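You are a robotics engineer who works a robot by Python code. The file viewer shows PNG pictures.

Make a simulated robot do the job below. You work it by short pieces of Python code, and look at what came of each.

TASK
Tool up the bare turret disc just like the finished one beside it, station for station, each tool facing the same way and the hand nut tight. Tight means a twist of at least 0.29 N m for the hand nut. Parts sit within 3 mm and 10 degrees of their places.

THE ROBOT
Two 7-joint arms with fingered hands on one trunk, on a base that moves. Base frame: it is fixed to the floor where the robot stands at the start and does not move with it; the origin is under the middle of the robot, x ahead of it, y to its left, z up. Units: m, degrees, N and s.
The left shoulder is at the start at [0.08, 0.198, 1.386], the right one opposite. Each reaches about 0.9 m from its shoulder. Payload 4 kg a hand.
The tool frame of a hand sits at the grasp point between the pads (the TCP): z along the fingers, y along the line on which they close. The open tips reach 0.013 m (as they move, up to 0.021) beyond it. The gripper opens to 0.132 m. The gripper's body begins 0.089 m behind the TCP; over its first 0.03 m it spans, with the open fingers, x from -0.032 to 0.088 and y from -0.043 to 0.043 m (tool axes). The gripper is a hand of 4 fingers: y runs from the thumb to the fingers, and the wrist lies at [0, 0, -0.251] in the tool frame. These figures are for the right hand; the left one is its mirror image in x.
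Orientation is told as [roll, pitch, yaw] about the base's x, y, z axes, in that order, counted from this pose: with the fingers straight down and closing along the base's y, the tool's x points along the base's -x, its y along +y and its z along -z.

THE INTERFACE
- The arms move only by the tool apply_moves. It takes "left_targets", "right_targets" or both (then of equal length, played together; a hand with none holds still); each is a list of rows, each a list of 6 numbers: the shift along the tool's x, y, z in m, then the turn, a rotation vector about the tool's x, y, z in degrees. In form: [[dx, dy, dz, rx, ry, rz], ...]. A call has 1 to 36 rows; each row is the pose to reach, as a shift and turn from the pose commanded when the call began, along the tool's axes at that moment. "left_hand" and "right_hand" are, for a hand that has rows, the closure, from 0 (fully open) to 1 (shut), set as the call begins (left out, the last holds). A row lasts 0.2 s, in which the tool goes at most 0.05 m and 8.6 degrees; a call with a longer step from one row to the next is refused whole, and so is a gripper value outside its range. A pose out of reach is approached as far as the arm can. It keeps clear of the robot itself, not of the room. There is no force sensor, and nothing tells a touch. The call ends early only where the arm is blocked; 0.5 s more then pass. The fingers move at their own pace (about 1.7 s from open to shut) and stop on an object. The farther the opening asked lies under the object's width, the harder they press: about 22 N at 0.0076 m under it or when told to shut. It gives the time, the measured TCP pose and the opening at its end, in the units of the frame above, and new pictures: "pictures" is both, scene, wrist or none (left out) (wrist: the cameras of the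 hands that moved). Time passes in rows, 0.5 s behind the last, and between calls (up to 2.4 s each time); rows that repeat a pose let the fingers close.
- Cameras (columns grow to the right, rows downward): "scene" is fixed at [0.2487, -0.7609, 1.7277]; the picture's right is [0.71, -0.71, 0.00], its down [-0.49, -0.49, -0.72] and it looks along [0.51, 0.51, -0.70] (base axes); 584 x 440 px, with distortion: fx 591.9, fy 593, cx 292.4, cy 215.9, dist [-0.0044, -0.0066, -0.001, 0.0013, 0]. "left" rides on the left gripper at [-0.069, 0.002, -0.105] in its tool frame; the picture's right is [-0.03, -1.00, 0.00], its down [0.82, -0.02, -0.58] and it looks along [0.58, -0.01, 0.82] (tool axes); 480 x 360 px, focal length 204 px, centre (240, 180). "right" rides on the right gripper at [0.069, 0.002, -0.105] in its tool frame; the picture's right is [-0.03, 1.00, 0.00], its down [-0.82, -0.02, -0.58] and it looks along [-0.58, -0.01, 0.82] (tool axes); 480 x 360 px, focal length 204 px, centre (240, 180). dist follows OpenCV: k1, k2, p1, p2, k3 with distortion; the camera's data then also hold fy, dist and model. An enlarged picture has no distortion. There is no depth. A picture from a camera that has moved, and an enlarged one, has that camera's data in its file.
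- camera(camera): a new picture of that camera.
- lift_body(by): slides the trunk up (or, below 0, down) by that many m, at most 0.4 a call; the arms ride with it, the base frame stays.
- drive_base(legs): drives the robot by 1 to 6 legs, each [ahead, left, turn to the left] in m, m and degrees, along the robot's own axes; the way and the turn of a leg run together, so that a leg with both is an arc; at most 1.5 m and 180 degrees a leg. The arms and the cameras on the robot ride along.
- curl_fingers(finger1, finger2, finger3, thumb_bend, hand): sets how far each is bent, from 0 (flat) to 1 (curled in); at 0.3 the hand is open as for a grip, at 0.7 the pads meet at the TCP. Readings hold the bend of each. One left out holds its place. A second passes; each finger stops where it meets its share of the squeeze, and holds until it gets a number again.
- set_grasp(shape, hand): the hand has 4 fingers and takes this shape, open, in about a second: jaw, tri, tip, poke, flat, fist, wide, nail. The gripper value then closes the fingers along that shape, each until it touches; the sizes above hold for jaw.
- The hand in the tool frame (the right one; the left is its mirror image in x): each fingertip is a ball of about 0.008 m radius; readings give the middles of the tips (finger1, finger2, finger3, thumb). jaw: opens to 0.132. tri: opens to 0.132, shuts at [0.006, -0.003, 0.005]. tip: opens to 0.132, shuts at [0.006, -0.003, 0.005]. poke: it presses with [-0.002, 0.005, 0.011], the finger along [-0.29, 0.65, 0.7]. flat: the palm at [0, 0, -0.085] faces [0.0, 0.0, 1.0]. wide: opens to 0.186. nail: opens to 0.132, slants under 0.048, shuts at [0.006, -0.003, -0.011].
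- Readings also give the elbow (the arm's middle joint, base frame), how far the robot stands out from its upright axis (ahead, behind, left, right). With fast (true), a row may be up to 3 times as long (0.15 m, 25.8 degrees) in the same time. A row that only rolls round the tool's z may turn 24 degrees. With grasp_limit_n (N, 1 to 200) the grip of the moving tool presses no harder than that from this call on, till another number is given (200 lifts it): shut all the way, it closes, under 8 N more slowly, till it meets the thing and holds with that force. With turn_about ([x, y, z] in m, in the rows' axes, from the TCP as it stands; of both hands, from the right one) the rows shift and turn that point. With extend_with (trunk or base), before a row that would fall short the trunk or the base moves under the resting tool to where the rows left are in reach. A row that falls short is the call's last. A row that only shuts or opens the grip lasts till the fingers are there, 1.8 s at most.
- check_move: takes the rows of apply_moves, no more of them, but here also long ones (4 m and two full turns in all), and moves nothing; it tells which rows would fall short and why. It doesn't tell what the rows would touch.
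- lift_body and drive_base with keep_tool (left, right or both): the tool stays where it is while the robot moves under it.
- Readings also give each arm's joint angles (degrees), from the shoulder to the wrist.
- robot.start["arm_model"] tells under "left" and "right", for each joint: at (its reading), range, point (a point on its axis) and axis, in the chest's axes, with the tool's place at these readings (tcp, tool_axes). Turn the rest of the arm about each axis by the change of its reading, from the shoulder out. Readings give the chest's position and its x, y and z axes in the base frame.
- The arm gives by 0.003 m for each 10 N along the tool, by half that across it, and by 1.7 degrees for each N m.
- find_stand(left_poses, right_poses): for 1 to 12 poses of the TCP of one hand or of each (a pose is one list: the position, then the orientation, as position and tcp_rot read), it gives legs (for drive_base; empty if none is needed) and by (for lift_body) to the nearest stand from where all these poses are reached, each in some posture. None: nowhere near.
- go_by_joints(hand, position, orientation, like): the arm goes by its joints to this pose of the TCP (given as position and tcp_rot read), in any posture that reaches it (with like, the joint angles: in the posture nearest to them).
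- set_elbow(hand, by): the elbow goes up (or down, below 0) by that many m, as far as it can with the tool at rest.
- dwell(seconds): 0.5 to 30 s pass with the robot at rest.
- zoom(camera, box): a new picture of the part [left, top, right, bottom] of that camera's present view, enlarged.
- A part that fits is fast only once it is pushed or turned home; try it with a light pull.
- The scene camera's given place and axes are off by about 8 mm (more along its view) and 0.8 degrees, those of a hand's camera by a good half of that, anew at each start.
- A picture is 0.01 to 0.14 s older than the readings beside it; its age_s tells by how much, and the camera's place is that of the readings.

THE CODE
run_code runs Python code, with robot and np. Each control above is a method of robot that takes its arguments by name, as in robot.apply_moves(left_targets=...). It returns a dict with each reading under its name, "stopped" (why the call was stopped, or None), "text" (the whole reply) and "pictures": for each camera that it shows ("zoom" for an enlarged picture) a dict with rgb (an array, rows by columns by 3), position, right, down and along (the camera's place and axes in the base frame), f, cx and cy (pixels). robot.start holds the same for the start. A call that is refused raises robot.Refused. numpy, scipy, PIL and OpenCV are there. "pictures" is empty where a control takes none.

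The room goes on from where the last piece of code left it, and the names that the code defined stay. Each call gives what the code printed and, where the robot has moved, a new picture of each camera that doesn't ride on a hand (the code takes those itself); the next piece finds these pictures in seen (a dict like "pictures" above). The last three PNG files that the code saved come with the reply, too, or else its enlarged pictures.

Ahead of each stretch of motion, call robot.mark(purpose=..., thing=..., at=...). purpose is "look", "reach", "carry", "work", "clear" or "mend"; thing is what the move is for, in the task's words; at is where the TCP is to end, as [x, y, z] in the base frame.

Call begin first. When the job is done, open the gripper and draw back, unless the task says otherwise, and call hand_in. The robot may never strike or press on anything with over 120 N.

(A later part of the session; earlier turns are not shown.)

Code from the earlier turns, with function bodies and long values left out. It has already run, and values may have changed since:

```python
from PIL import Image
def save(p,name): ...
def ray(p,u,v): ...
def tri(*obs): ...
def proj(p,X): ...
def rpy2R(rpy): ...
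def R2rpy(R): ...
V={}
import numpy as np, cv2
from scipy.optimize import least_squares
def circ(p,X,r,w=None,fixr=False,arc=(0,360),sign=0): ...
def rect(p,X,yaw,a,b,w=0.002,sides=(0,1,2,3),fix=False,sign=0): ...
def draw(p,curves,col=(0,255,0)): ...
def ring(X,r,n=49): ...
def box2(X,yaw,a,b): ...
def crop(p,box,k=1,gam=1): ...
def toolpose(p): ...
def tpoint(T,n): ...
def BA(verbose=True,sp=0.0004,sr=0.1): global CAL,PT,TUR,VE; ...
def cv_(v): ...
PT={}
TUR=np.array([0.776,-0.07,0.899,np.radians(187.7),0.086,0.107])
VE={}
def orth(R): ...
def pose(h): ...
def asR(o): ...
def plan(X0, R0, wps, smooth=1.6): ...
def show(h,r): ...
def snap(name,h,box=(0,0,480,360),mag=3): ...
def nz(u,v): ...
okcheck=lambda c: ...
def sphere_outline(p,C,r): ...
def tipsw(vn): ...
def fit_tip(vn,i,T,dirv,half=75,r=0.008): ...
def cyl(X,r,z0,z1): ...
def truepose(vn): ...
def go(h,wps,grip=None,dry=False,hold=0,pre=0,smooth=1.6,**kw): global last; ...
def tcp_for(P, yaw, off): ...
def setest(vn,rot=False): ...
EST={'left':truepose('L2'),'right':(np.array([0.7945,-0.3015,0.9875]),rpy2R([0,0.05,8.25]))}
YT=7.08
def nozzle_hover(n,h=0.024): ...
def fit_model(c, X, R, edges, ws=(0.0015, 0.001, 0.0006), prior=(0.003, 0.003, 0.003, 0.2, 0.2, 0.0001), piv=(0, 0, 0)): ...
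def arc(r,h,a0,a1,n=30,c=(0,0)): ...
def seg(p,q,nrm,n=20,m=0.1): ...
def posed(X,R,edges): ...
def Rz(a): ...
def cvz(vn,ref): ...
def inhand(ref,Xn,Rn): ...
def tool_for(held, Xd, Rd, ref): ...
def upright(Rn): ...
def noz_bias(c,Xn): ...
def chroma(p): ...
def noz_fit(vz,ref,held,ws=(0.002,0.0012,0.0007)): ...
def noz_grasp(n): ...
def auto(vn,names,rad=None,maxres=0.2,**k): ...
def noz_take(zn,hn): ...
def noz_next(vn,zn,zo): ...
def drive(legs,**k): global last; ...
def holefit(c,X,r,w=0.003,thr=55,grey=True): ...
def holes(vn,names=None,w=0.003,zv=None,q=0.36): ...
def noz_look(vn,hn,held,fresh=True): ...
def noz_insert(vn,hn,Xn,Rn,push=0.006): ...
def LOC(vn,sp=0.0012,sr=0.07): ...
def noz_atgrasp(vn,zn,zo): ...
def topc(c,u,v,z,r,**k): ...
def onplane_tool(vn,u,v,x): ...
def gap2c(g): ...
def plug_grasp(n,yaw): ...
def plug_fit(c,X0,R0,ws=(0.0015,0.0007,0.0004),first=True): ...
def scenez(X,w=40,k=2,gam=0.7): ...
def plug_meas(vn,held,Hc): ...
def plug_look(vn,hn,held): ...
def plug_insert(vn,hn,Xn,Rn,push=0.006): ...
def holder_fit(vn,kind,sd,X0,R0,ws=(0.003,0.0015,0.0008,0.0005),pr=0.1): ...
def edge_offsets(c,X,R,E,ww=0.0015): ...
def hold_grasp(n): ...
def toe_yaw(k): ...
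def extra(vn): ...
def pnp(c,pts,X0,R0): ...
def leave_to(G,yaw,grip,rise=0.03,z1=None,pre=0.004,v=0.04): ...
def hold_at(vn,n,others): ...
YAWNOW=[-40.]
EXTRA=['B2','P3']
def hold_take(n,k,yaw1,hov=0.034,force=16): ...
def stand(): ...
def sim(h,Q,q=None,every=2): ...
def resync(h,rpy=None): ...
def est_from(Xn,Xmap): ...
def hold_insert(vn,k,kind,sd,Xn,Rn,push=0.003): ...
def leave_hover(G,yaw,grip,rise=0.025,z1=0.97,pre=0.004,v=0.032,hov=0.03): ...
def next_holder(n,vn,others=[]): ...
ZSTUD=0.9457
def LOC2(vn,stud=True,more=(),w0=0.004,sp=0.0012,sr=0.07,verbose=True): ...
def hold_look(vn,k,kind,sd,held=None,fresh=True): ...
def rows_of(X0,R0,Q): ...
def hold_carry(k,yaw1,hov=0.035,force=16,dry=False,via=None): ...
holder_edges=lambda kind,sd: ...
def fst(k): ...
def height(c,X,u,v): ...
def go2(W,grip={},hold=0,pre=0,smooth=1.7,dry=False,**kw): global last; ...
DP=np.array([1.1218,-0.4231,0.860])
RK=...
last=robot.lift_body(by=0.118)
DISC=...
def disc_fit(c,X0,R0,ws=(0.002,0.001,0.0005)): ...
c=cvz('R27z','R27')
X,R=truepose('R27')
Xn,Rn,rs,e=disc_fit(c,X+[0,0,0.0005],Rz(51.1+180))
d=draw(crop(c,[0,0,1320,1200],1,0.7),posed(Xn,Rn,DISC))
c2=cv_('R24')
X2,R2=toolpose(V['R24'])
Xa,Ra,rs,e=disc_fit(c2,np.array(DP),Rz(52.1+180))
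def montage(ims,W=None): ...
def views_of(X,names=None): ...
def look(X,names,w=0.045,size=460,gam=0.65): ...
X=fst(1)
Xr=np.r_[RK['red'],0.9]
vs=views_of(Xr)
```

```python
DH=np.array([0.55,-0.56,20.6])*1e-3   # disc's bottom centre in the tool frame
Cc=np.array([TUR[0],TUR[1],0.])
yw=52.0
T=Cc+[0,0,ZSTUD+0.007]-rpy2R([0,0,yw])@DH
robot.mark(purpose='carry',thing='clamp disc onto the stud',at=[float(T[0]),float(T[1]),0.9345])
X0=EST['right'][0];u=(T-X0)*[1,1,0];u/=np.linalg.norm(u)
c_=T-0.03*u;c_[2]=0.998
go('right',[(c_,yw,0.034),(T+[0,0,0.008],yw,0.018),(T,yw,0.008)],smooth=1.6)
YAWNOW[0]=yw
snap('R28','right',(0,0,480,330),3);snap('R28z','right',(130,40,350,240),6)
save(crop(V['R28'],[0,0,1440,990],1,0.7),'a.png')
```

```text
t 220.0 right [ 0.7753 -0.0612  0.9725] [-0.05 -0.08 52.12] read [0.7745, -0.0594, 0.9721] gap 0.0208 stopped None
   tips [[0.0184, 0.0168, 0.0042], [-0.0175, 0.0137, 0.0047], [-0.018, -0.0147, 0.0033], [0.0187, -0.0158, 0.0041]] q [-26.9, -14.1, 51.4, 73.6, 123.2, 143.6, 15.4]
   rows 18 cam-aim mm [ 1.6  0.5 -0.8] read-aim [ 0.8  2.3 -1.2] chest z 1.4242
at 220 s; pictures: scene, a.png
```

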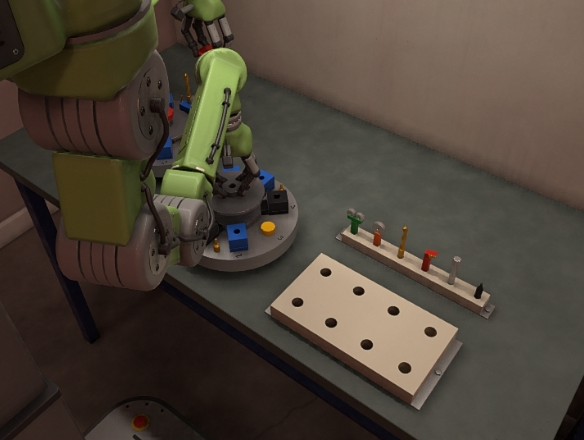

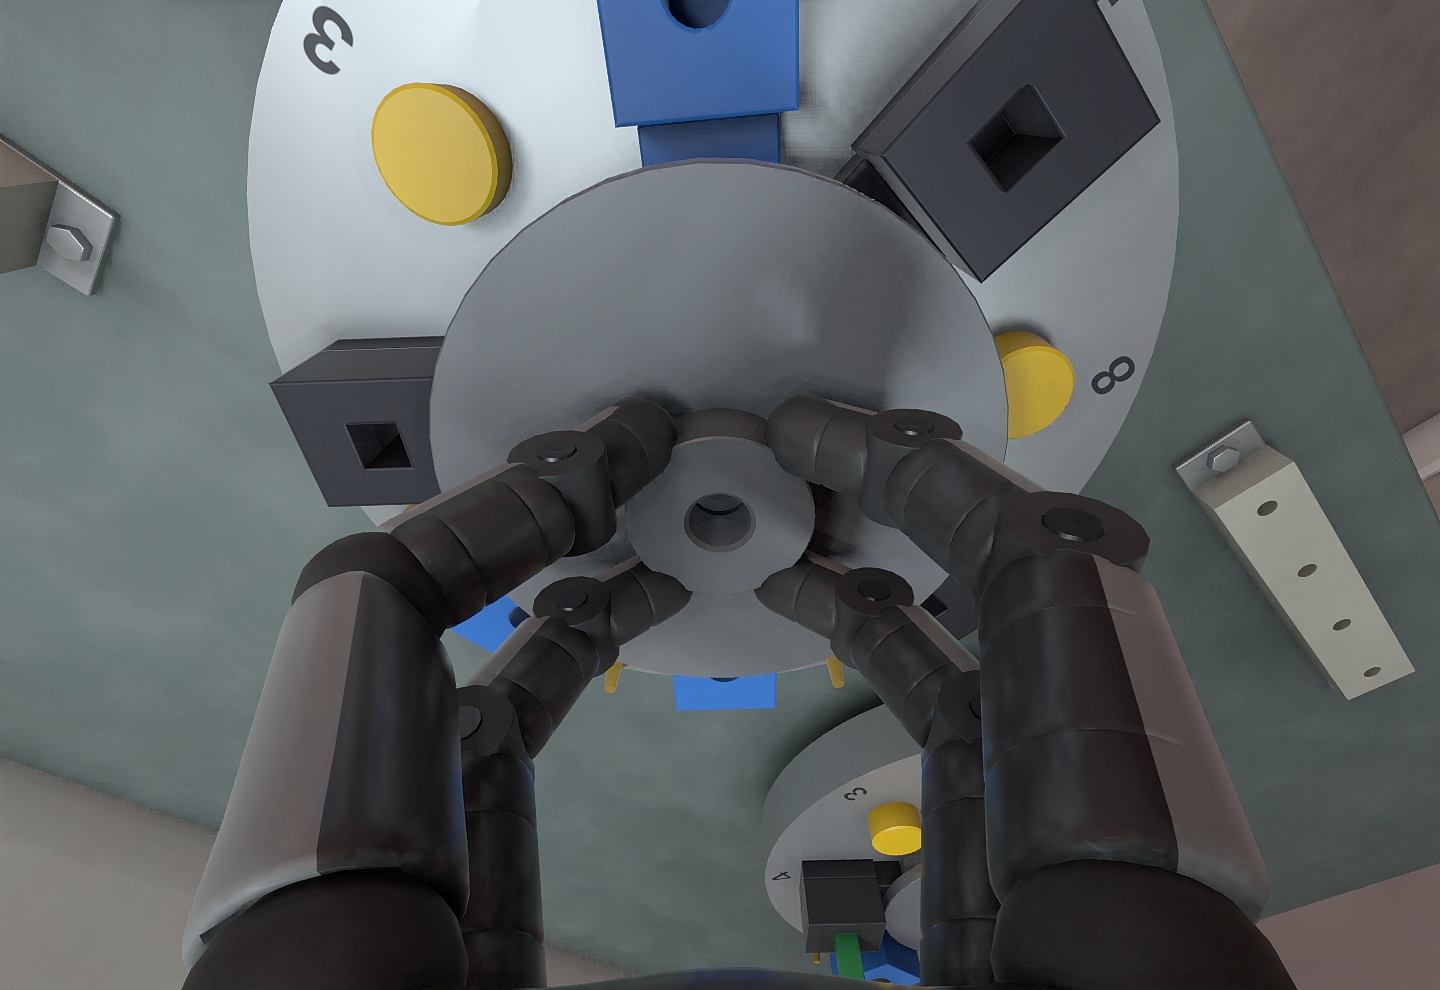

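```python
print(EXTRA,{k:PT[k] for k in EXTRA},TUR)
print(LOC2('R28',stud=False))
c=cv_('R28')
def hb(k): return tpoint(TUR,'h%d'%k)+[0,0,0.034]
for k in (1,4):
    X2,yaw,a,b,res=rect(c,hb(k),toe_yaw(k),0.00635,0.00635,w=0.0015);print(k,((X2-hb(k))*1e3).round(2),yaw-toe_yaw(k),a,b,res)
for k in (3,):
    P=tpoint(TUR,'h3')+[0,0,0.014];X2,r,res=circ(c,P,0.013,w=0.0008);print(((X2-P)*1e3).round(2),r,res)
d=draw(crop(c,[0,0,1440,990],1,0.7),[ring(np.r_[TUR[:3]],0.130,200),box2(hb(1),toe_yaw(1),0.00635,0.00635),box2(hb(4),toe_yaw(4),0.00635,0.00635),ring(hb(2),0.00633),ring(hb(6),0.00633),ring(hb(5),0.00633),ring(P,0.013),ring(tpoint(TUR,'h8')+[0,0,0.014],0.013),ring(np.r_[TUR[:2],ZSTUD],0.006)]);save(d,'a.png')
cz=cvz('R28z','R28');X,R=truepose('R28')
Xn,Rn,rs,e=disc_fit(cz,X+[0,0,-0.0006],Rz(52+180));print(Xn,Rn[:,2],rs,'in tool',(R.T@(Xn-X)*1e3).round(2),R.T@Rn[:,2],'off',((Xn-np.r_[TUR[:2],ZSTUD])*1e3).round(2))
```

```text
['B2', 'P3', 'K4', 'P8', 'K1', 'K7', 'B5', 'B6'] {'B2': array([ 0.7197, -0.1319,  0.9338]), 'P3': array([ 0.7847, -0.1498,  0.9138]), 'K4': array([ 0.843 , -0.1163,  0.9338]), 'P8': array([ 0.7043, -0.0083,  0.9138]), 'K1': array([ 0.6863, -0.0734,  0.9338]), 'K7': array([0.7627, 0.025 , 0.9338]), 'B5': array([ 0.8608, -0.0515,  0.9338]), 'B6': array([0.8278, 0.0066, 0.9338])} [ 0.7738 -0.0624  0.8998  3.2655  0.0881  0.1091]
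LOC2 R28 e [-1.04  1.32 -0.72  0.    0.   -0.  ] rim:126(-0.00)
None
1 [-0.3  -0.56  0.  ] 0.2729388587228323 0.006643465634997072 0.006676303548734345 1.1541218211992514e-05
4 [-0.27 -0.34  0.  ] 0.0729491139926779 0.006306335649273562 0.00621767905422821 6.430021338303558e-05
[ 0.17 -0.15  0.  ] 0.013167133381463803 8.796840791468731e-05
[ 0.7742 -0.0607  0.9714] [-0.0006  0.0003  1.    ] [0.01, 0.11, 0.04, -0.05, -0.01, 0.12] in tool [ 0.68 -0.42  0.41] [-0.0013 -0.0002 -1.    ] off [ 0.39  1.76 25.67]
at 220 s; pictures: a.png
```

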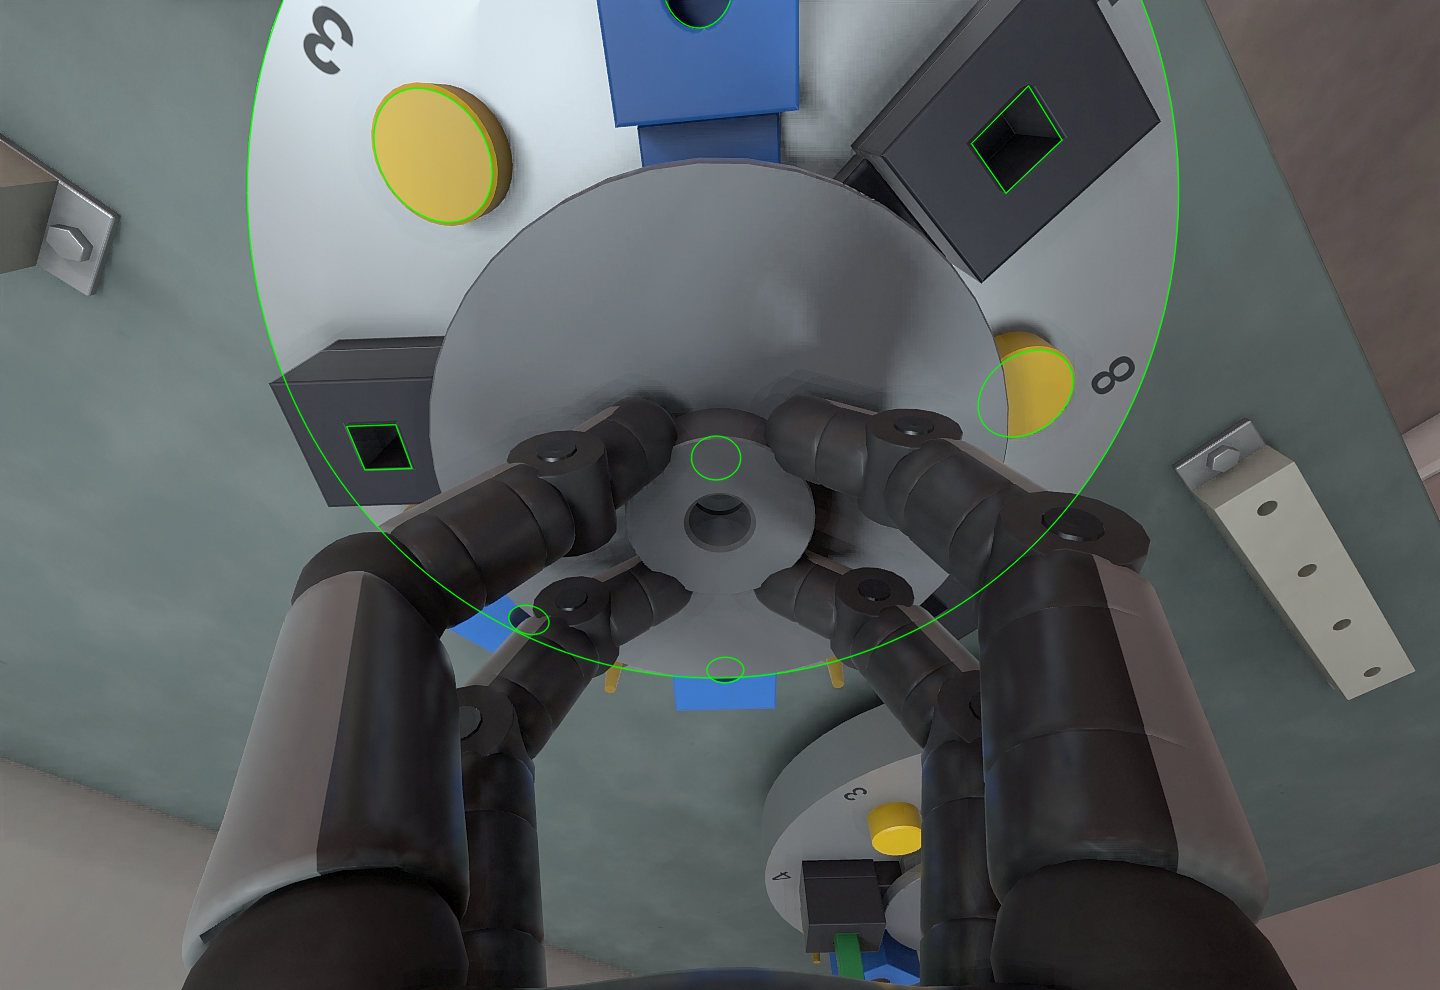

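```python
def nudge(h,d,steps=None,v=0.003,drot=None,**kw):
    X0,R0_=EST[h];e=R2rpy(R0_)
    if drot is not None: e=e+np.array(drot)
    W=[(X0+np.array(s),e,v) for s in (steps or [])]+[(X0+np.array(d),e,v)]
    go(h,W,smooth=0.5,**kw)
nudge('right',[-0.00055,-0.00205,-0.0035])
def disc_look(vn):
    snap(vn,'right',(0,0,480,330),3);snap(vn+'z','right',(130,40,350,240),6)
    LOC2(vn,stud=False);c=cv_(vn);o=[]
    for k in (1,4):
        X2,yaw,a,b,res=rect(c,hb(k),toe_yaw(k),0.00635,0.00635,w=0.0015);o.append(X2-PT['K%d'%k]);print(k,(o[-1]*1e3).round(2),round(a*1e3,2),round(b*1e3,2))
    P=PT['P3'];X2,r,res=circ(c,P,0.013,w=0.0008);o.append(X2-P);print(((X2-P)*1e3).round(2),r,res)
    cz=cvz(vn+'z',vn);X,R=truepose(vn)
    Xn,Rn,rs,e=disc_fit(cz,X+[0,0,-0.0006],Rz(52+180));print(Xn,Rn[:,2],rs,'in tool',(R.T@(Xn-X)*1e3).round(2),'off',((Xn-np.r_[TUR[:2],ZSTUD])*1e3).round(2),'feat',(np.mean(o,0)*1e3).round(2))
    save(crop(V[vn],[0,0,1440,990],1,0.7),'a.png')
    return Xn,np.mean(o,0)
Xn,fo=disc_look('R29')
```

```text
t 220.9 right [ 0.7739 -0.0621  0.9695] [ 0.01 -0.18 52.17] read [0.7738, -0.0622, 0.9694] gap 0.0208 stopped None
   tips [[0.0184, 0.0168, 0.0042], [-0.0175, 0.0137, 0.0047], [-0.018, -0.0147, 0.0033], [0.0187, -0.0158, 0.0041]] q [-26.6, -14.3, 51.1, 74.0, 123.6, 143.2, 15.5]
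   rows 2 cam-aim mm [ 0.7  1.7 -0.3] read-aim [ 0.7  1.5 -0.4] chest z 1.4242
LOC2 R29 e [-0.26 -0.56 -0.27 -0.01  0.   -0.  ] rim:121(0.01)
1 [-0.33 -0.86  0.  ] 6.64 6.67
4 [-0.06 -0.8   0.  ] 6.31 6.24
[ 0.09 -0.33  0.  ] 0.013164741799093285 9.272075426193077e-05
[ 0.7735 -0.0634  0.9688] [-0.0011 -0.0011  1.    ] [0.0, 0.11, 0.04, -0.05, -0.02, 0.12] in tool [ 0.68 -0.42  0.43] off [-0.25 -0.97 23.12] feat [-0.1  -0.66  0.  ]
at 221 s; pictures: scene, a.png
```

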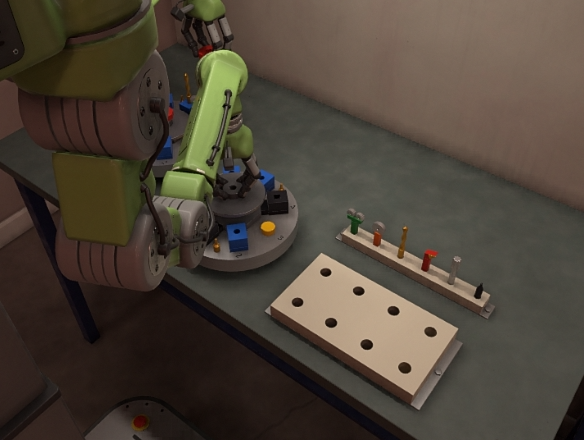

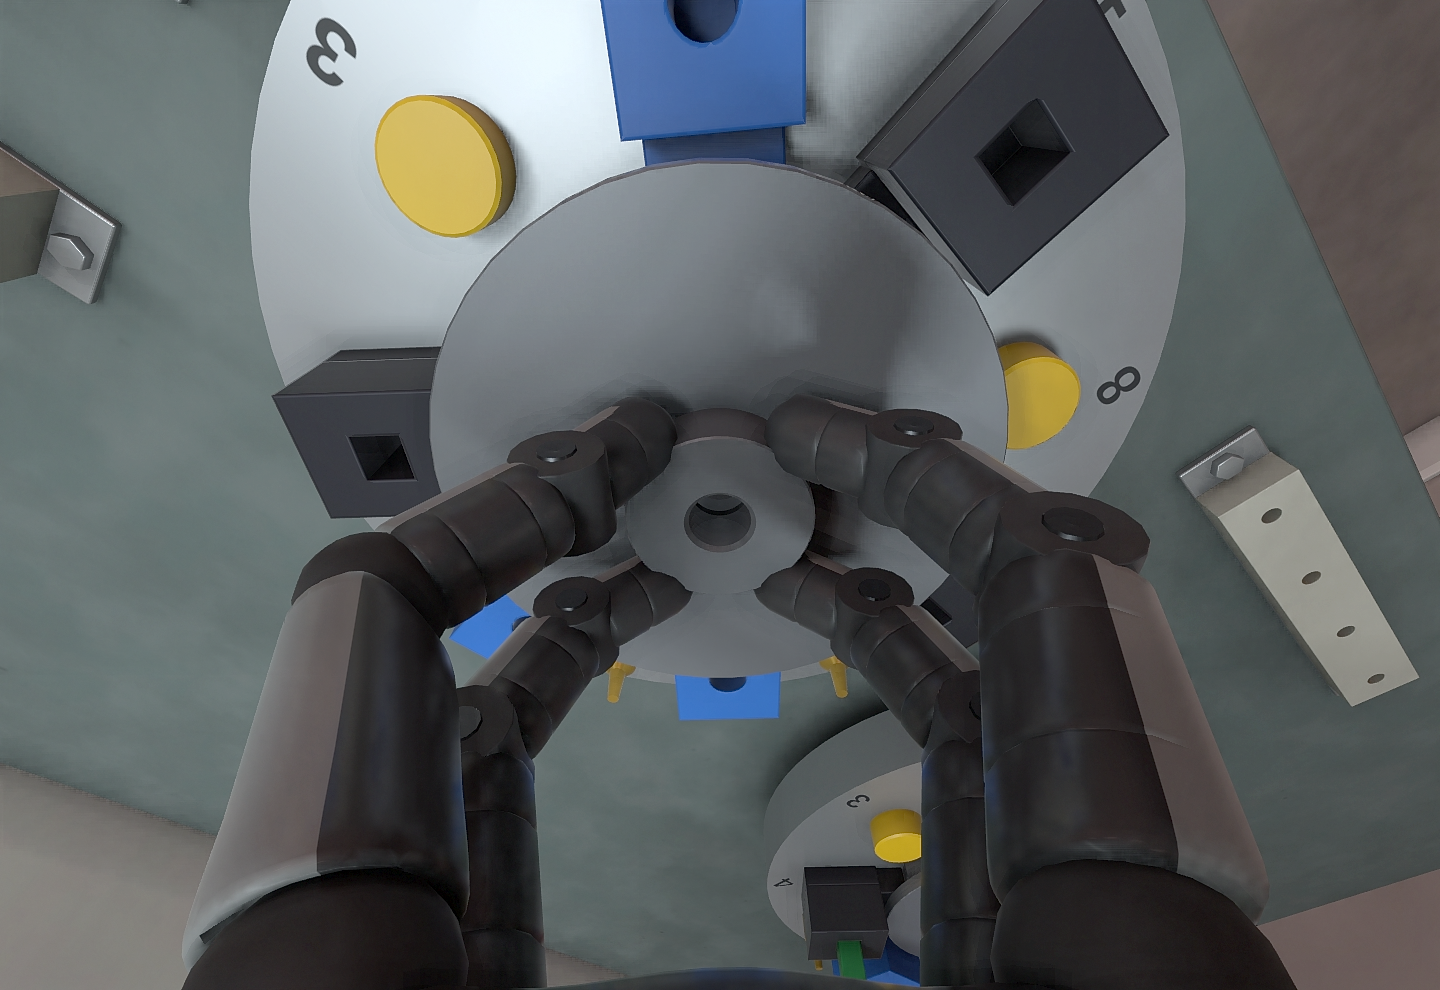

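```python
z0=truepose('R29')[0][2]
nudge('right',[0.0002,0.0005,-0.010],steps=[[0.0002,0.0005,-0.002]],v=0.003)
z1=(pose('right')[0][2]+last['right_position'][2])/2;print('dz',(z1-z0)*1e3)
Xn,fo=disc_look('R30')
```

```text
t 222.2 right [ 0.7738 -0.062   0.9599] [ 0.   -0.14 52.22] read [0.7738, -0.061, 0.9594] gap 0.0208 stopped None
   tips [[0.0184, 0.0168, 0.0042], [-0.0175, 0.0137, 0.0047], [-0.018, -0.0147, 0.0033], [0.0187, -0.0158, 0.0041]] q [-26.7, -13.5, 48.7, 74.4, 125.4, 140.8, 17.4]
   rows 4 cam-aim mm [0.5 1.2 0.1] read-aim [ 0.5  2.2 -0.4] chest z 1.4242
dz -9.617950936758213
LOC2 R30 e [ 0.16  0.14 -0.79 -0.    0.    0.  ] rim:115(-0.00)
1 [-0.27 -0.87  0.  ] 6.64 6.68
4 [ 0.07 -0.73  0.  ] 6.33 6.27
[ 0.19 -0.29  0.  ] 0.013166488719918396 9.116458336446654e-05
[ 0.7739 -0.0626  0.9586] [-0.0004 -0.0009  1.    ] [-0.01, 0.11, 0.04, -0.05, -0.01, 0.12] in tool [ 0.68 -0.42  0.45] off [ 0.09 -0.2  12.93] feat [-0.01 -0.63  0.  ]
at 222 s; pictures: scene, a.png
```

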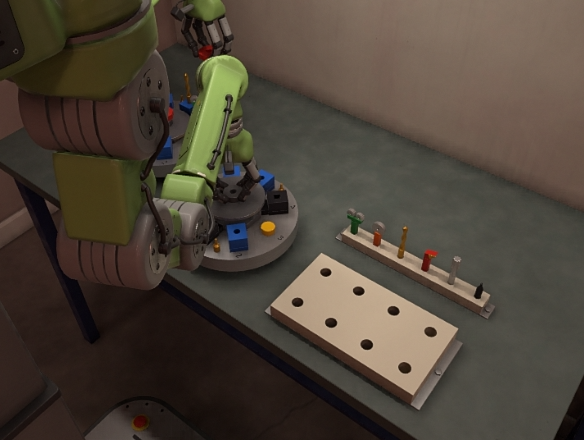

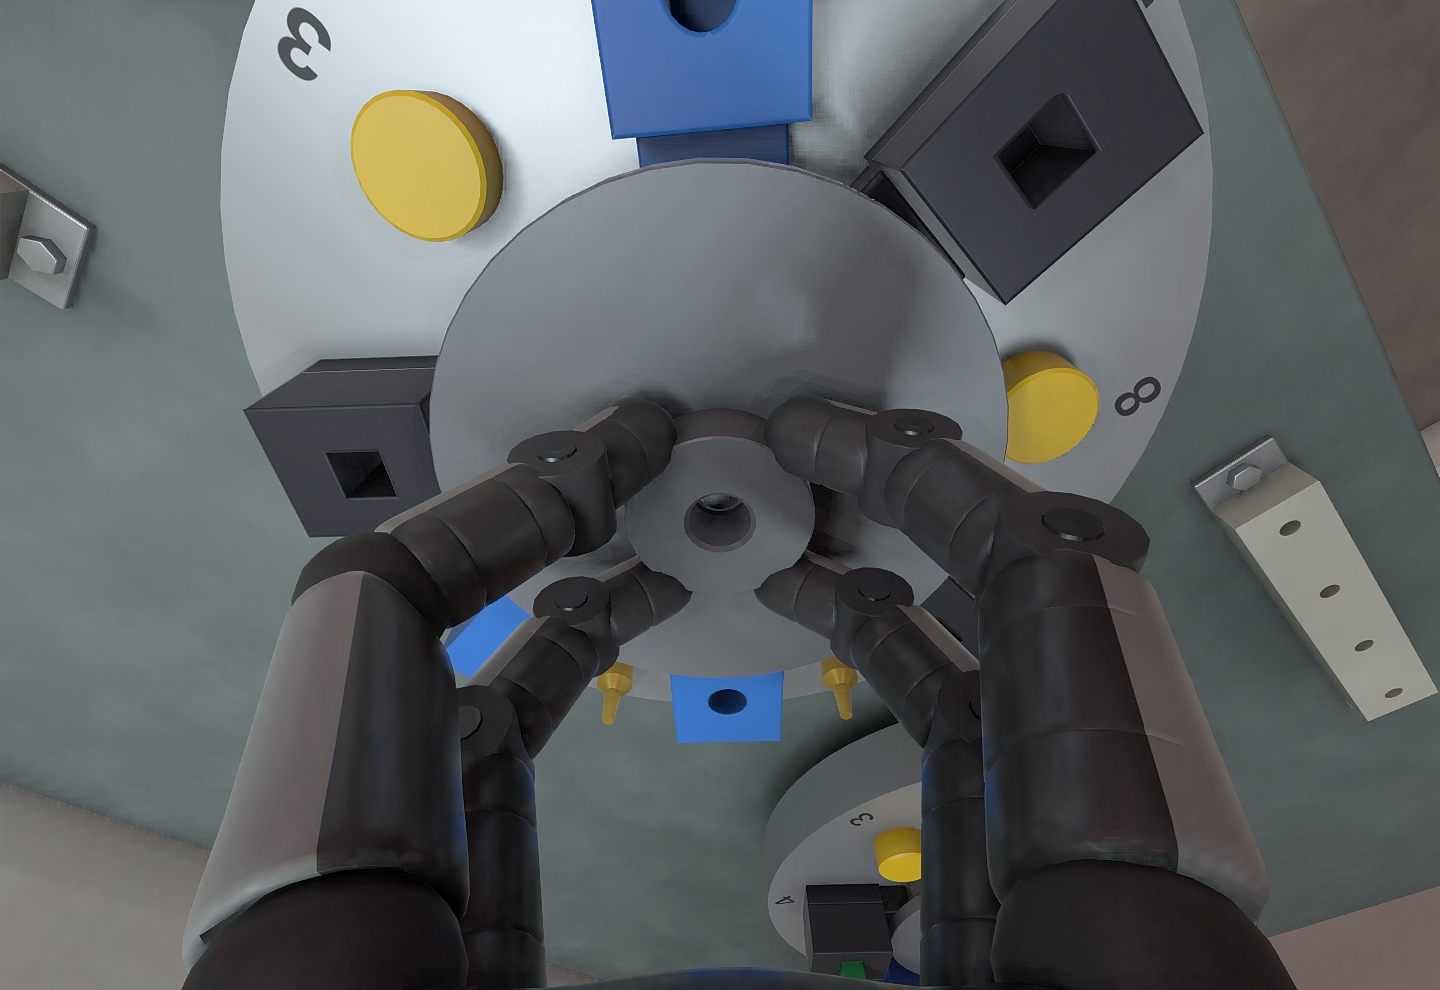

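```python
nudge('right',[0,-0.0002,-0.027],v=0.006)
Xn,fo=disc_look('R31')
```

```text
t 223.9 right [ 0.773  -0.0636  0.934 ] [-0.25 -0.28 52.1 ] read [0.7743, -0.0615, 0.9358] gap 0.0208 stopped None
   tips [[0.0184, 0.0168, 0.0042], [-0.0175, 0.0137, 0.0047], [-0.018, -0.0147, 0.0033], [0.0187, -0.0158, 0.0041]] q [-26.5, -12.0, 43.4, 75.2, 129.7, 134.7, 21.6]
   rows 6 cam-aim mm [-0.3 -0.2  1.2] read-aim [1.  1.9 3. ] chest z 1.4228
LOC2 R31 e [ 1.22  1.43  0.66 -0.   -0.01 -0.  ] rim:107(0.00)
1 [-0.48 -0.18  0.  ] 6.75 6.3
4 [ 0.02 -0.68  0.  ] 6.38 6.23
[ 0.   -0.13  0.  ] 0.013088062765293177 6.6986050327575e-05
[ 0.7742 -0.063   0.9345] [-0.0051 -0.0033  1.    ] [-0.01, 0.09, 0.06, -0.04, -0.02, -0.04] in tool [ 0.71 -0.46  0.23] off [  0.39  -0.54 -11.22] feat [-0.15 -0.33  0.  ]
at 224 s; pictures: scene, a.png
```

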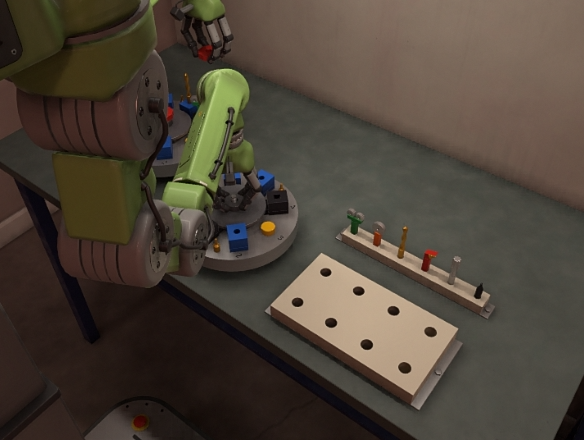

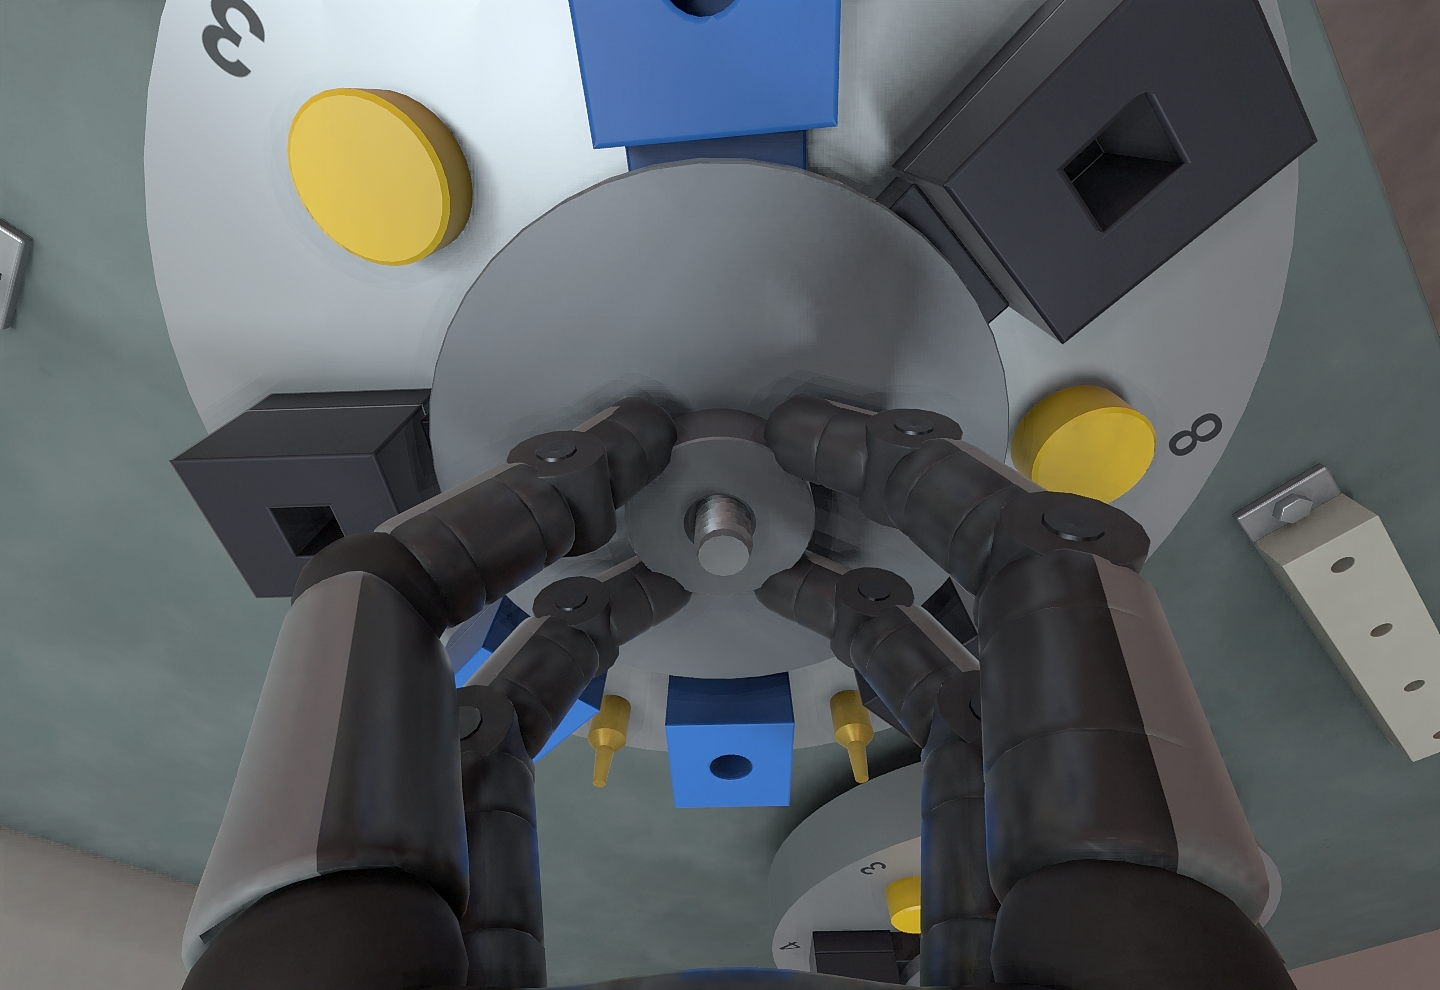

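```python
snap('R31s','right',(215,150,265,200),6);save(crop(V['R31s'],[0,0,300,300],2.5,0.7),'a.png')
Xc=np.r_[0.94,-0.39,0.89]
vs=views_of(Xc);print([(round(float(a),1),*b) for a,*b in vs])
save(look(Xc,['S'],w=0.19,size=1300),'b.png');save(look(Xc,['R22','R1'],w=0.19,size=750),'c.png')
```

```text
[(4.1, 'R27z', 994, 799, -104, 53), (3.1, 'S', 2140, 1172, -152, 47), (3.0, 'R7', 1369, 758, 146, 23), (2.8, 'R14', 420, 798, 157, 28), (2.8, 'R16', 620, 792, 175, 32), (2.3, 'R10', 819, 908, -166, 23), (2.3, 'R18', 642, 908, 178, 23), (2.1, 'R1', 498, 649, 160, 41), (2.1, 'R6s', 998, 906, 119, 21), (2.1, 'R27', 887, 519, -104, 53), (2.0, 'R6', 986, 871, 119, 24), (2.0, 'R22', 816, 505, -113, 57), (2.0, 'L18', 742, 967, 101, 20), (2.0, 'L17', 745, 959, 101, 21), (2.0, 'L21s', 1136, 967, 129, 17), (1.9, 'R5', 971, 831, 118, 27), (1.9, 'L15', 746, 926, 101, 23), (1.9, 'R15', 71, 804, 136, 22), (1.9, 'R2', 528, 649, 166, 35), (1.9, 'R3', 527, 649, 166, 35), (1.9, 'L20', 1118, 934, 129, 19), (1.9, 'L21', 1114, 919, 128, 19), (1.6, 'R9s', 648, 931, 131, 19), (1.6, 'R8', 630, 890, 132, 25), (1.5, 'R9', 652, 874, 131, 23), (1.4, 'R17', 910, 958, 111, 19), (1.4, 'R0a', 216, 335, 171, 17), (0.7, 'right1', 164, 215, 160, 42)]
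at 224 s; pictures: a.png, b.png, c.png
```

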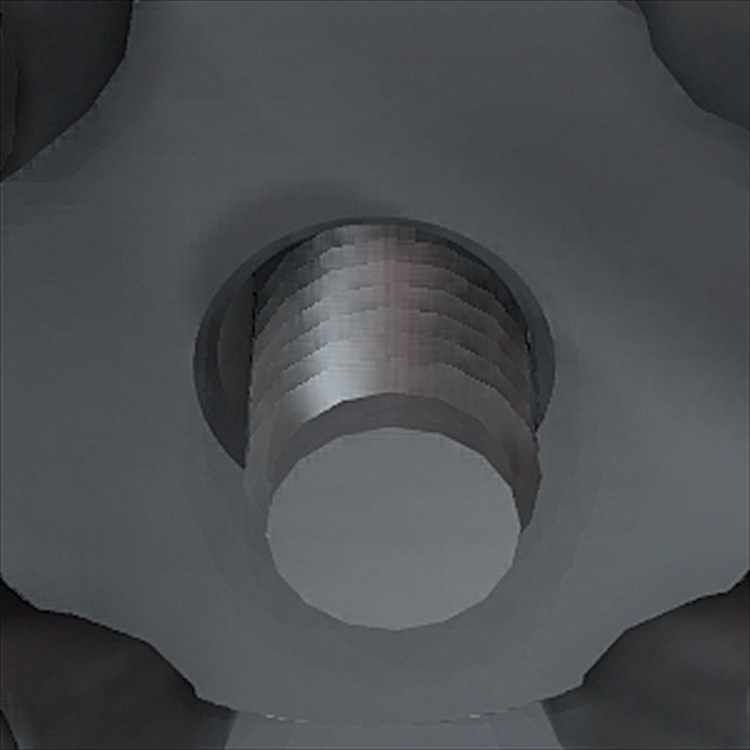

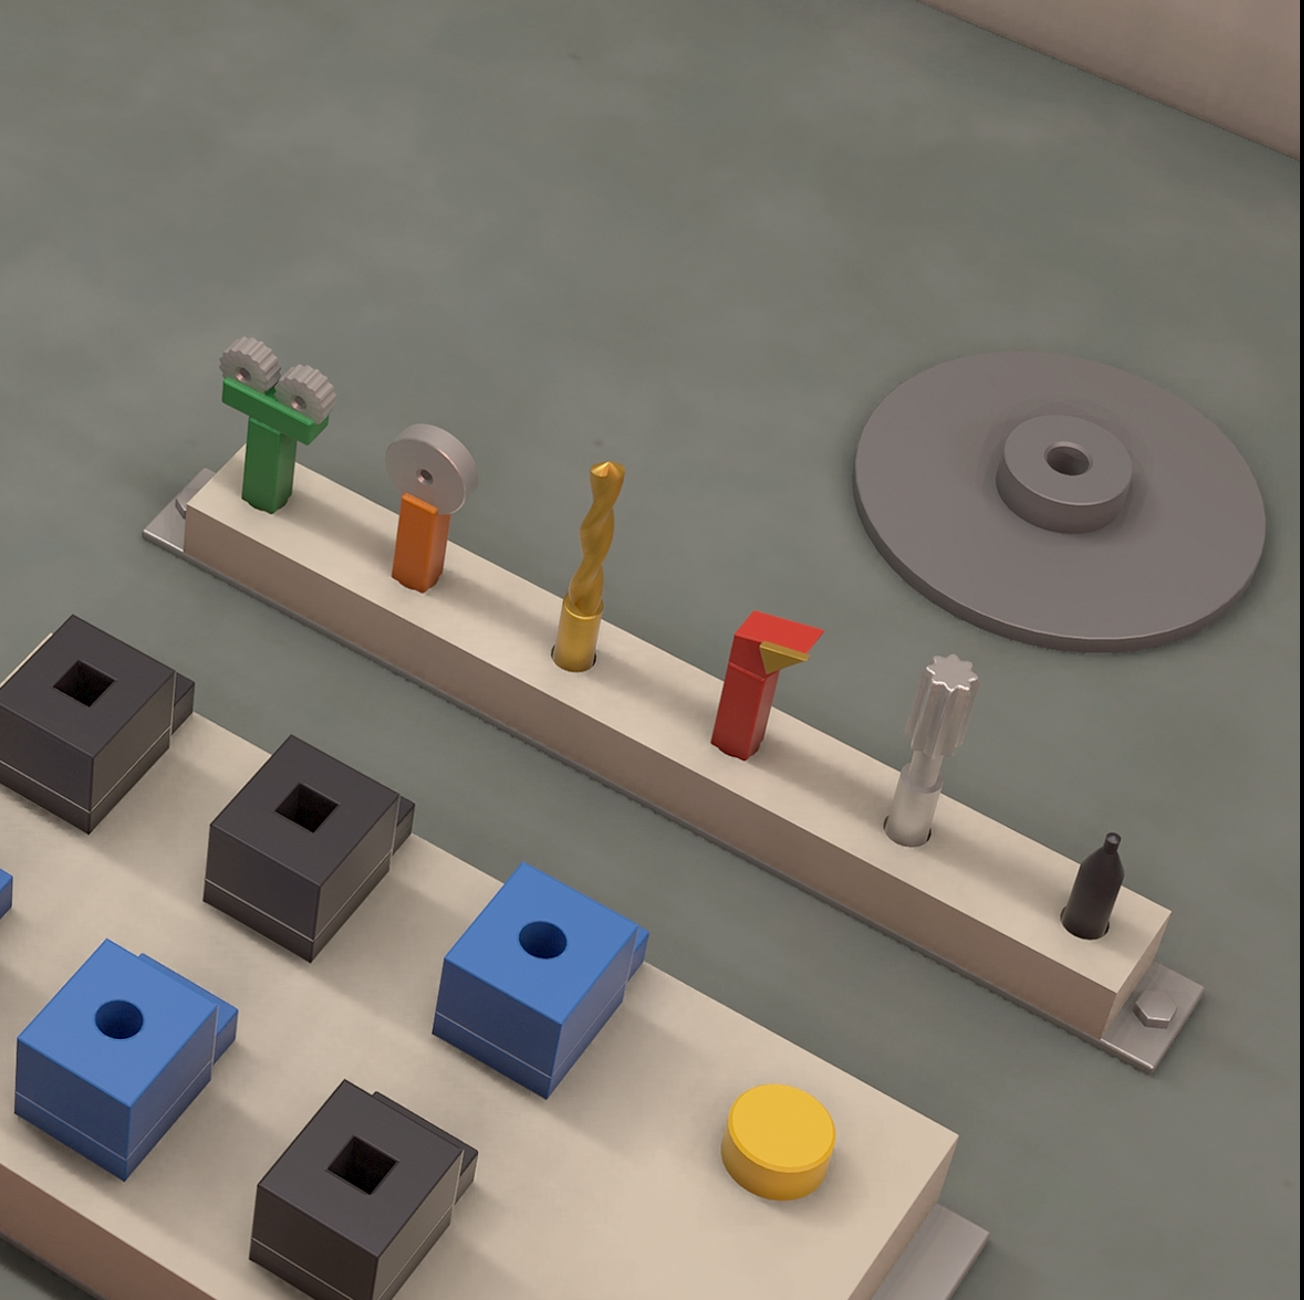

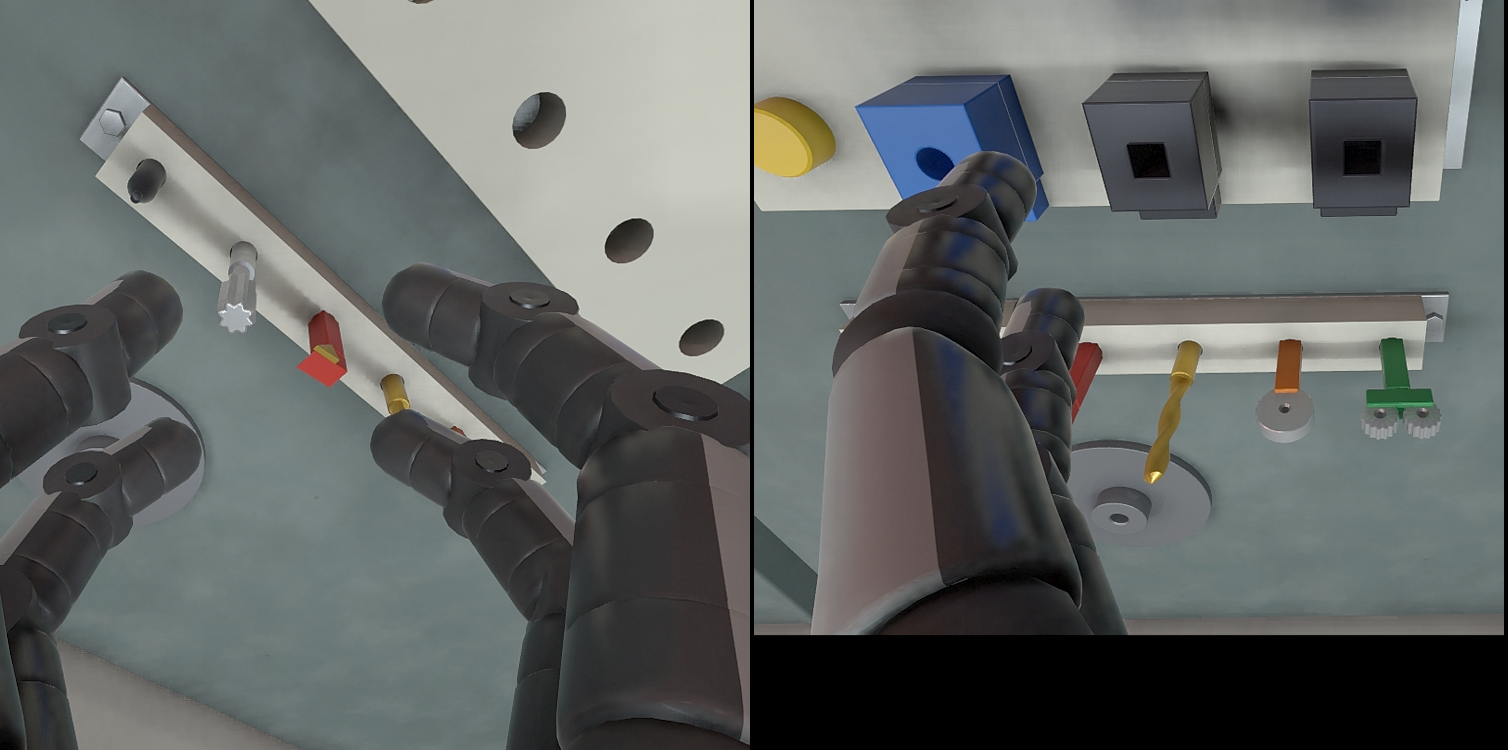

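```python
def uncrop(n,X,w,size,x,y):
    c=cv_(n);d=np.array(X)-np.array(c['position']);s=c['f']*w/(d@c['along']);u,v=proj(c,X)
    l,t,r,b=int(u-s),int(v-s),int(u+s),int(v+s)
    return (c,l+(x+0.5)*(r-l)/size-0.5,t+(y+0.5)*(b-t)/size-0.5)
S_=lambda x,y:uncrop('S',Xc,0.19,1300,x,y);A_=lambda x,y:uncrop('R1',Xc,0.19,750,x-754,y);B_=lambda x,y:uncrop('R22',Xc,0.19,750,x,y)
for n,o in dict(g1=(S_(242,373),A_(1423,412)),g2=(S_(299,402),A_(1380,413)),oh=(S_(425,476),A_(1285,408)),drill=(S_(606,464),A_(1152,480)),reamer=(S_(952,673),B_(235,317)),cd=(S_(1113,838),B_(135,199)),
  red1=(S_(824,630),B_(298,365)),red2=(S_(753,611),B_(328,387)),red3=(S_(735,635),B_(346,372)),rk1=(S_(188,504),A_(1425,321)),rk2=(S_(1116,992),B_(142,115)),rk3=(S_(1170,912),B_(96,176))).items():
    print(n,tri(*o))
Xo=fst(7);Xo[2]=0.965;Xg=fst(4);Xg[2]=0.965
print([(round(float(a),1),*b) for a,*b in views_of(Xg)])
save(look(Xo,['L23a','L23','S']),'a.png');save(look(Xg,[v[1] for v in views_of(Xg)[:3]]),'b.png')
```

```text
g1 (array([ 0.9237, -0.2451,  0.9156]), [0.0004, 0.0004])
g2 (array([ 0.9266, -0.2652,  0.9153]), [0.0002, 0.0002])
oh (array([ 0.9317, -0.3101,  0.9118]), [0.0001, 0.0001])
drill (array([ 0.941 , -0.364 ,  0.9483]), [0.0002, 0.0002])
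reamer (array([ 0.9558, -0.4739,  0.9332]), [0.0005, 0.0005])
cd (array([ 0.9629, -0.5281,  0.9022]), [0.0004, 0.0004])
red1 (array([ 0.9554, -0.4344,  0.9204]), [0.0006, 0.0006])
red2 (array([ 0.9555, -0.4115,  0.911 ]), [0.0003, 0.0003])
red3 (array([ 0.9438, -0.4134,  0.9117]), [0.0002, 0.0002])
rk1 (array([ 0.9071, -0.2411,  0.8681]), [0.0001, 0.0001])
rk2 (array([ 0.948 , -0.5475,  0.8647]), [0.0003, 0.0003])
rk3 (array([ 0.982 , -0.5437,  0.8659]), [0.0004, 0.0004])
[(7.3, 'L28z', 206, 203, 93, 84), (6.4, 'L23b', 214, 230, 142, 71), (3.7, 'L28', 643, 101, 93, 84), (3.2, 'L23', 557, 295, 142, 71), (2.6, 'S', 865, 272, -125, 33), (2.4, 'R21', 882, 943, -117, 20), (1.2, 'R27', 1335, 1023, -91, 12)]
at 224 s; pictures: a.png, b.png
```

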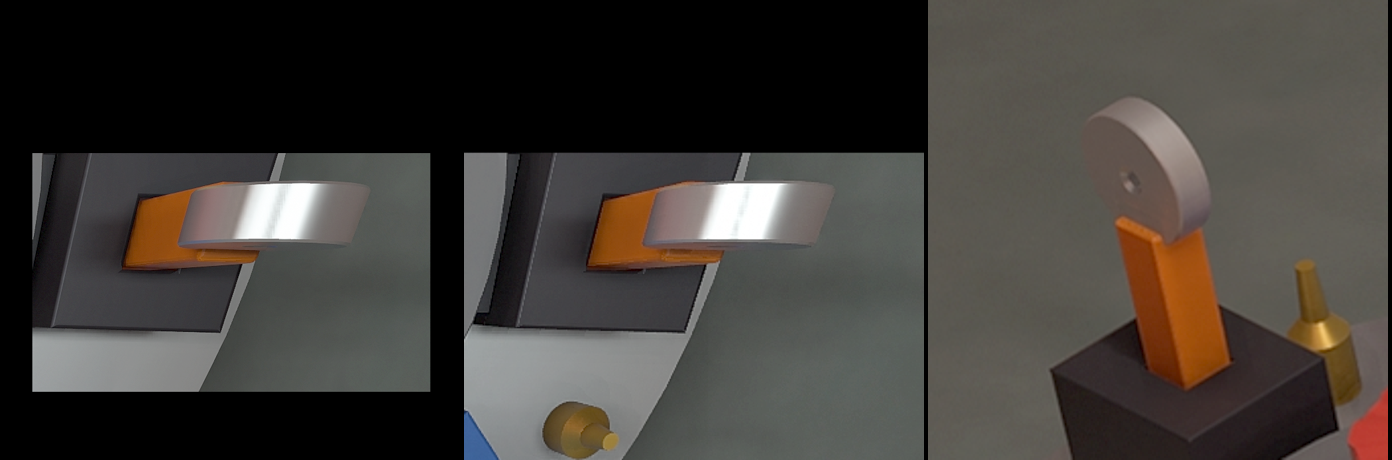

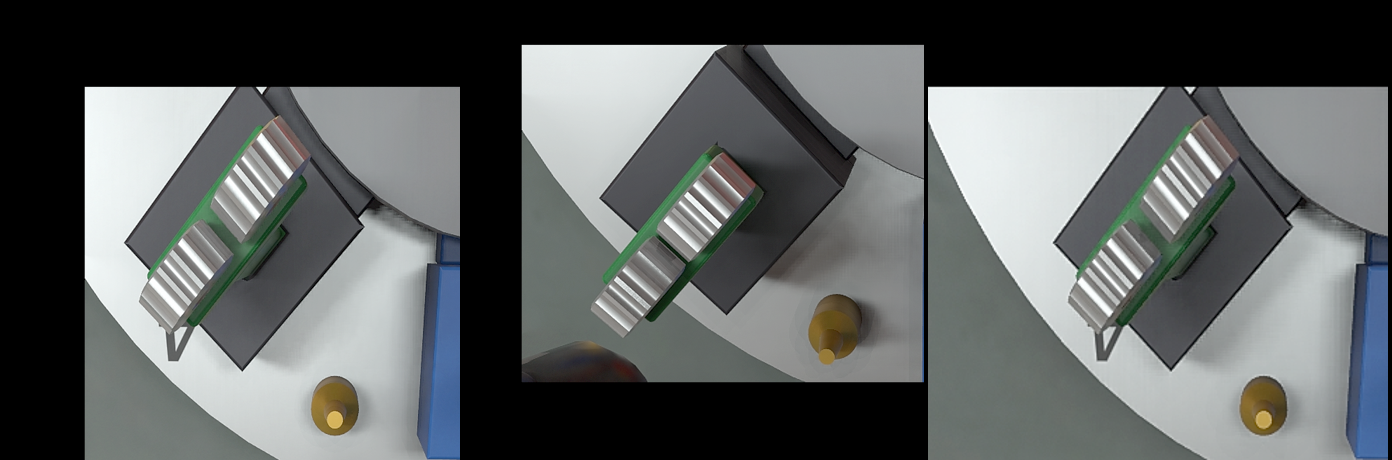

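```python
RK={n:np.array([0.9285,-0.255,0.866])-0.055*i*np.array([-np.sin(np.radians(YT)),np.cos(np.radians(YT)),0]) for i,n in enumerate(['green','orange','drill','red','reamer','cd'])}
print(RK)
snap('L29','left',(160,100,320,240),6);VE['L29']=np.zeros(6);VE['L26']=np.zeros(6)
save(crop(V['L29'],[0,0,960,840],1.3,0.6),'a.png')
for vn in ['L26','L29']:
    c=cv_(vn);X,R=truepose(vn)
    g=cv2.cornerSubPix
    px={'L26':[(398,198),(328,213),(523,205),(589,232),(692,376),(699,457),(619,576),(566,604),(476,627),(411,625),(320,595),(267,561),(209,483),(196,433),(206,339),(237,285)],
        'L29':[(398,199),(327,214),(521,206),(588,233),(692,377),(697,459),(617,578),(565,605),(474,628),(410,626),(318,595),(266,561),(207,483),(194,434),(205,340),(236,286)]}[vn]
    def f(x):
        n=np.array([x[3],x[4],1.]);n/=np.linalg.norm(n);C=X+x[:3];o=[]
        for u,v in px:
            a,d=ray(c,u,v);P=a+d*((C-a)@n)/(d@n);o.append(np.linalg.norm(P-C)-0.025)
        return np.array(o)*1e3
    r=least_squares(f,[0,0,0.002,0,0]);print(vn,'top in tool',(R.T@r.x[:3]*1e3).round(2),'tilt',r.x[3:],r.fun.round(2))
    r=least_squares(lambda x:f(np.r_[x,0,0]),[0,0,0.002]);print('  level: top in tool',(R.T@r.x[:3]*1e3).round(2),r.fun.std())
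print(EST['left'],R2rpy(EST['left'][1]))
```

```text
{'green': array([ 0.9285, -0.255 ,  0.866 ]), 'orange': array([ 0.9353, -0.3096,  0.866 ]), 'drill': array([ 0.9421, -0.3642,  0.866 ]), 'red': array([ 0.9488, -0.4187,  0.866 ]), 'reamer': array([ 0.9556, -0.4733,  0.866 ]), 'cd': array([ 0.9624, -0.5279,  0.866 ])}
L26 top in tool [ 0.43  0.36 -2.03] tilt [-0.0159 -0.0243] [-0.16  0.23  0.01  0.15 -0.38  0.27  0.15 -0.17 -0.03  0.01 -0.1   0.13  0.1  -0.07 -0.08 -0.09]
  level: top in tool [ 0.11  0.19 -2.68] 0.23125902824055292
L29 top in tool [ 0.46  0.46 -2.18] tilt [-0.0158 -0.0237] [-0.17  0.23  0.    0.17 -0.31  0.17  0.17 -0.16 -0.01  0.05 -0.13  0.05  0.15  0.01 -0.11 -0.11]
  level: top in tool [ 0.14  0.29 -2.83] 0.2187342516133258
(array([0.9769, 0.2414, 1.0671]), array([[ 0.9939,  0.1099,  0.    ],
       [ 0.1099, -0.9939,  0.    ],
       [ 0.    ,  0.    , -1.    ]])) [   0.        0.     -173.6897]
at 224 s; pictures: a.png
```

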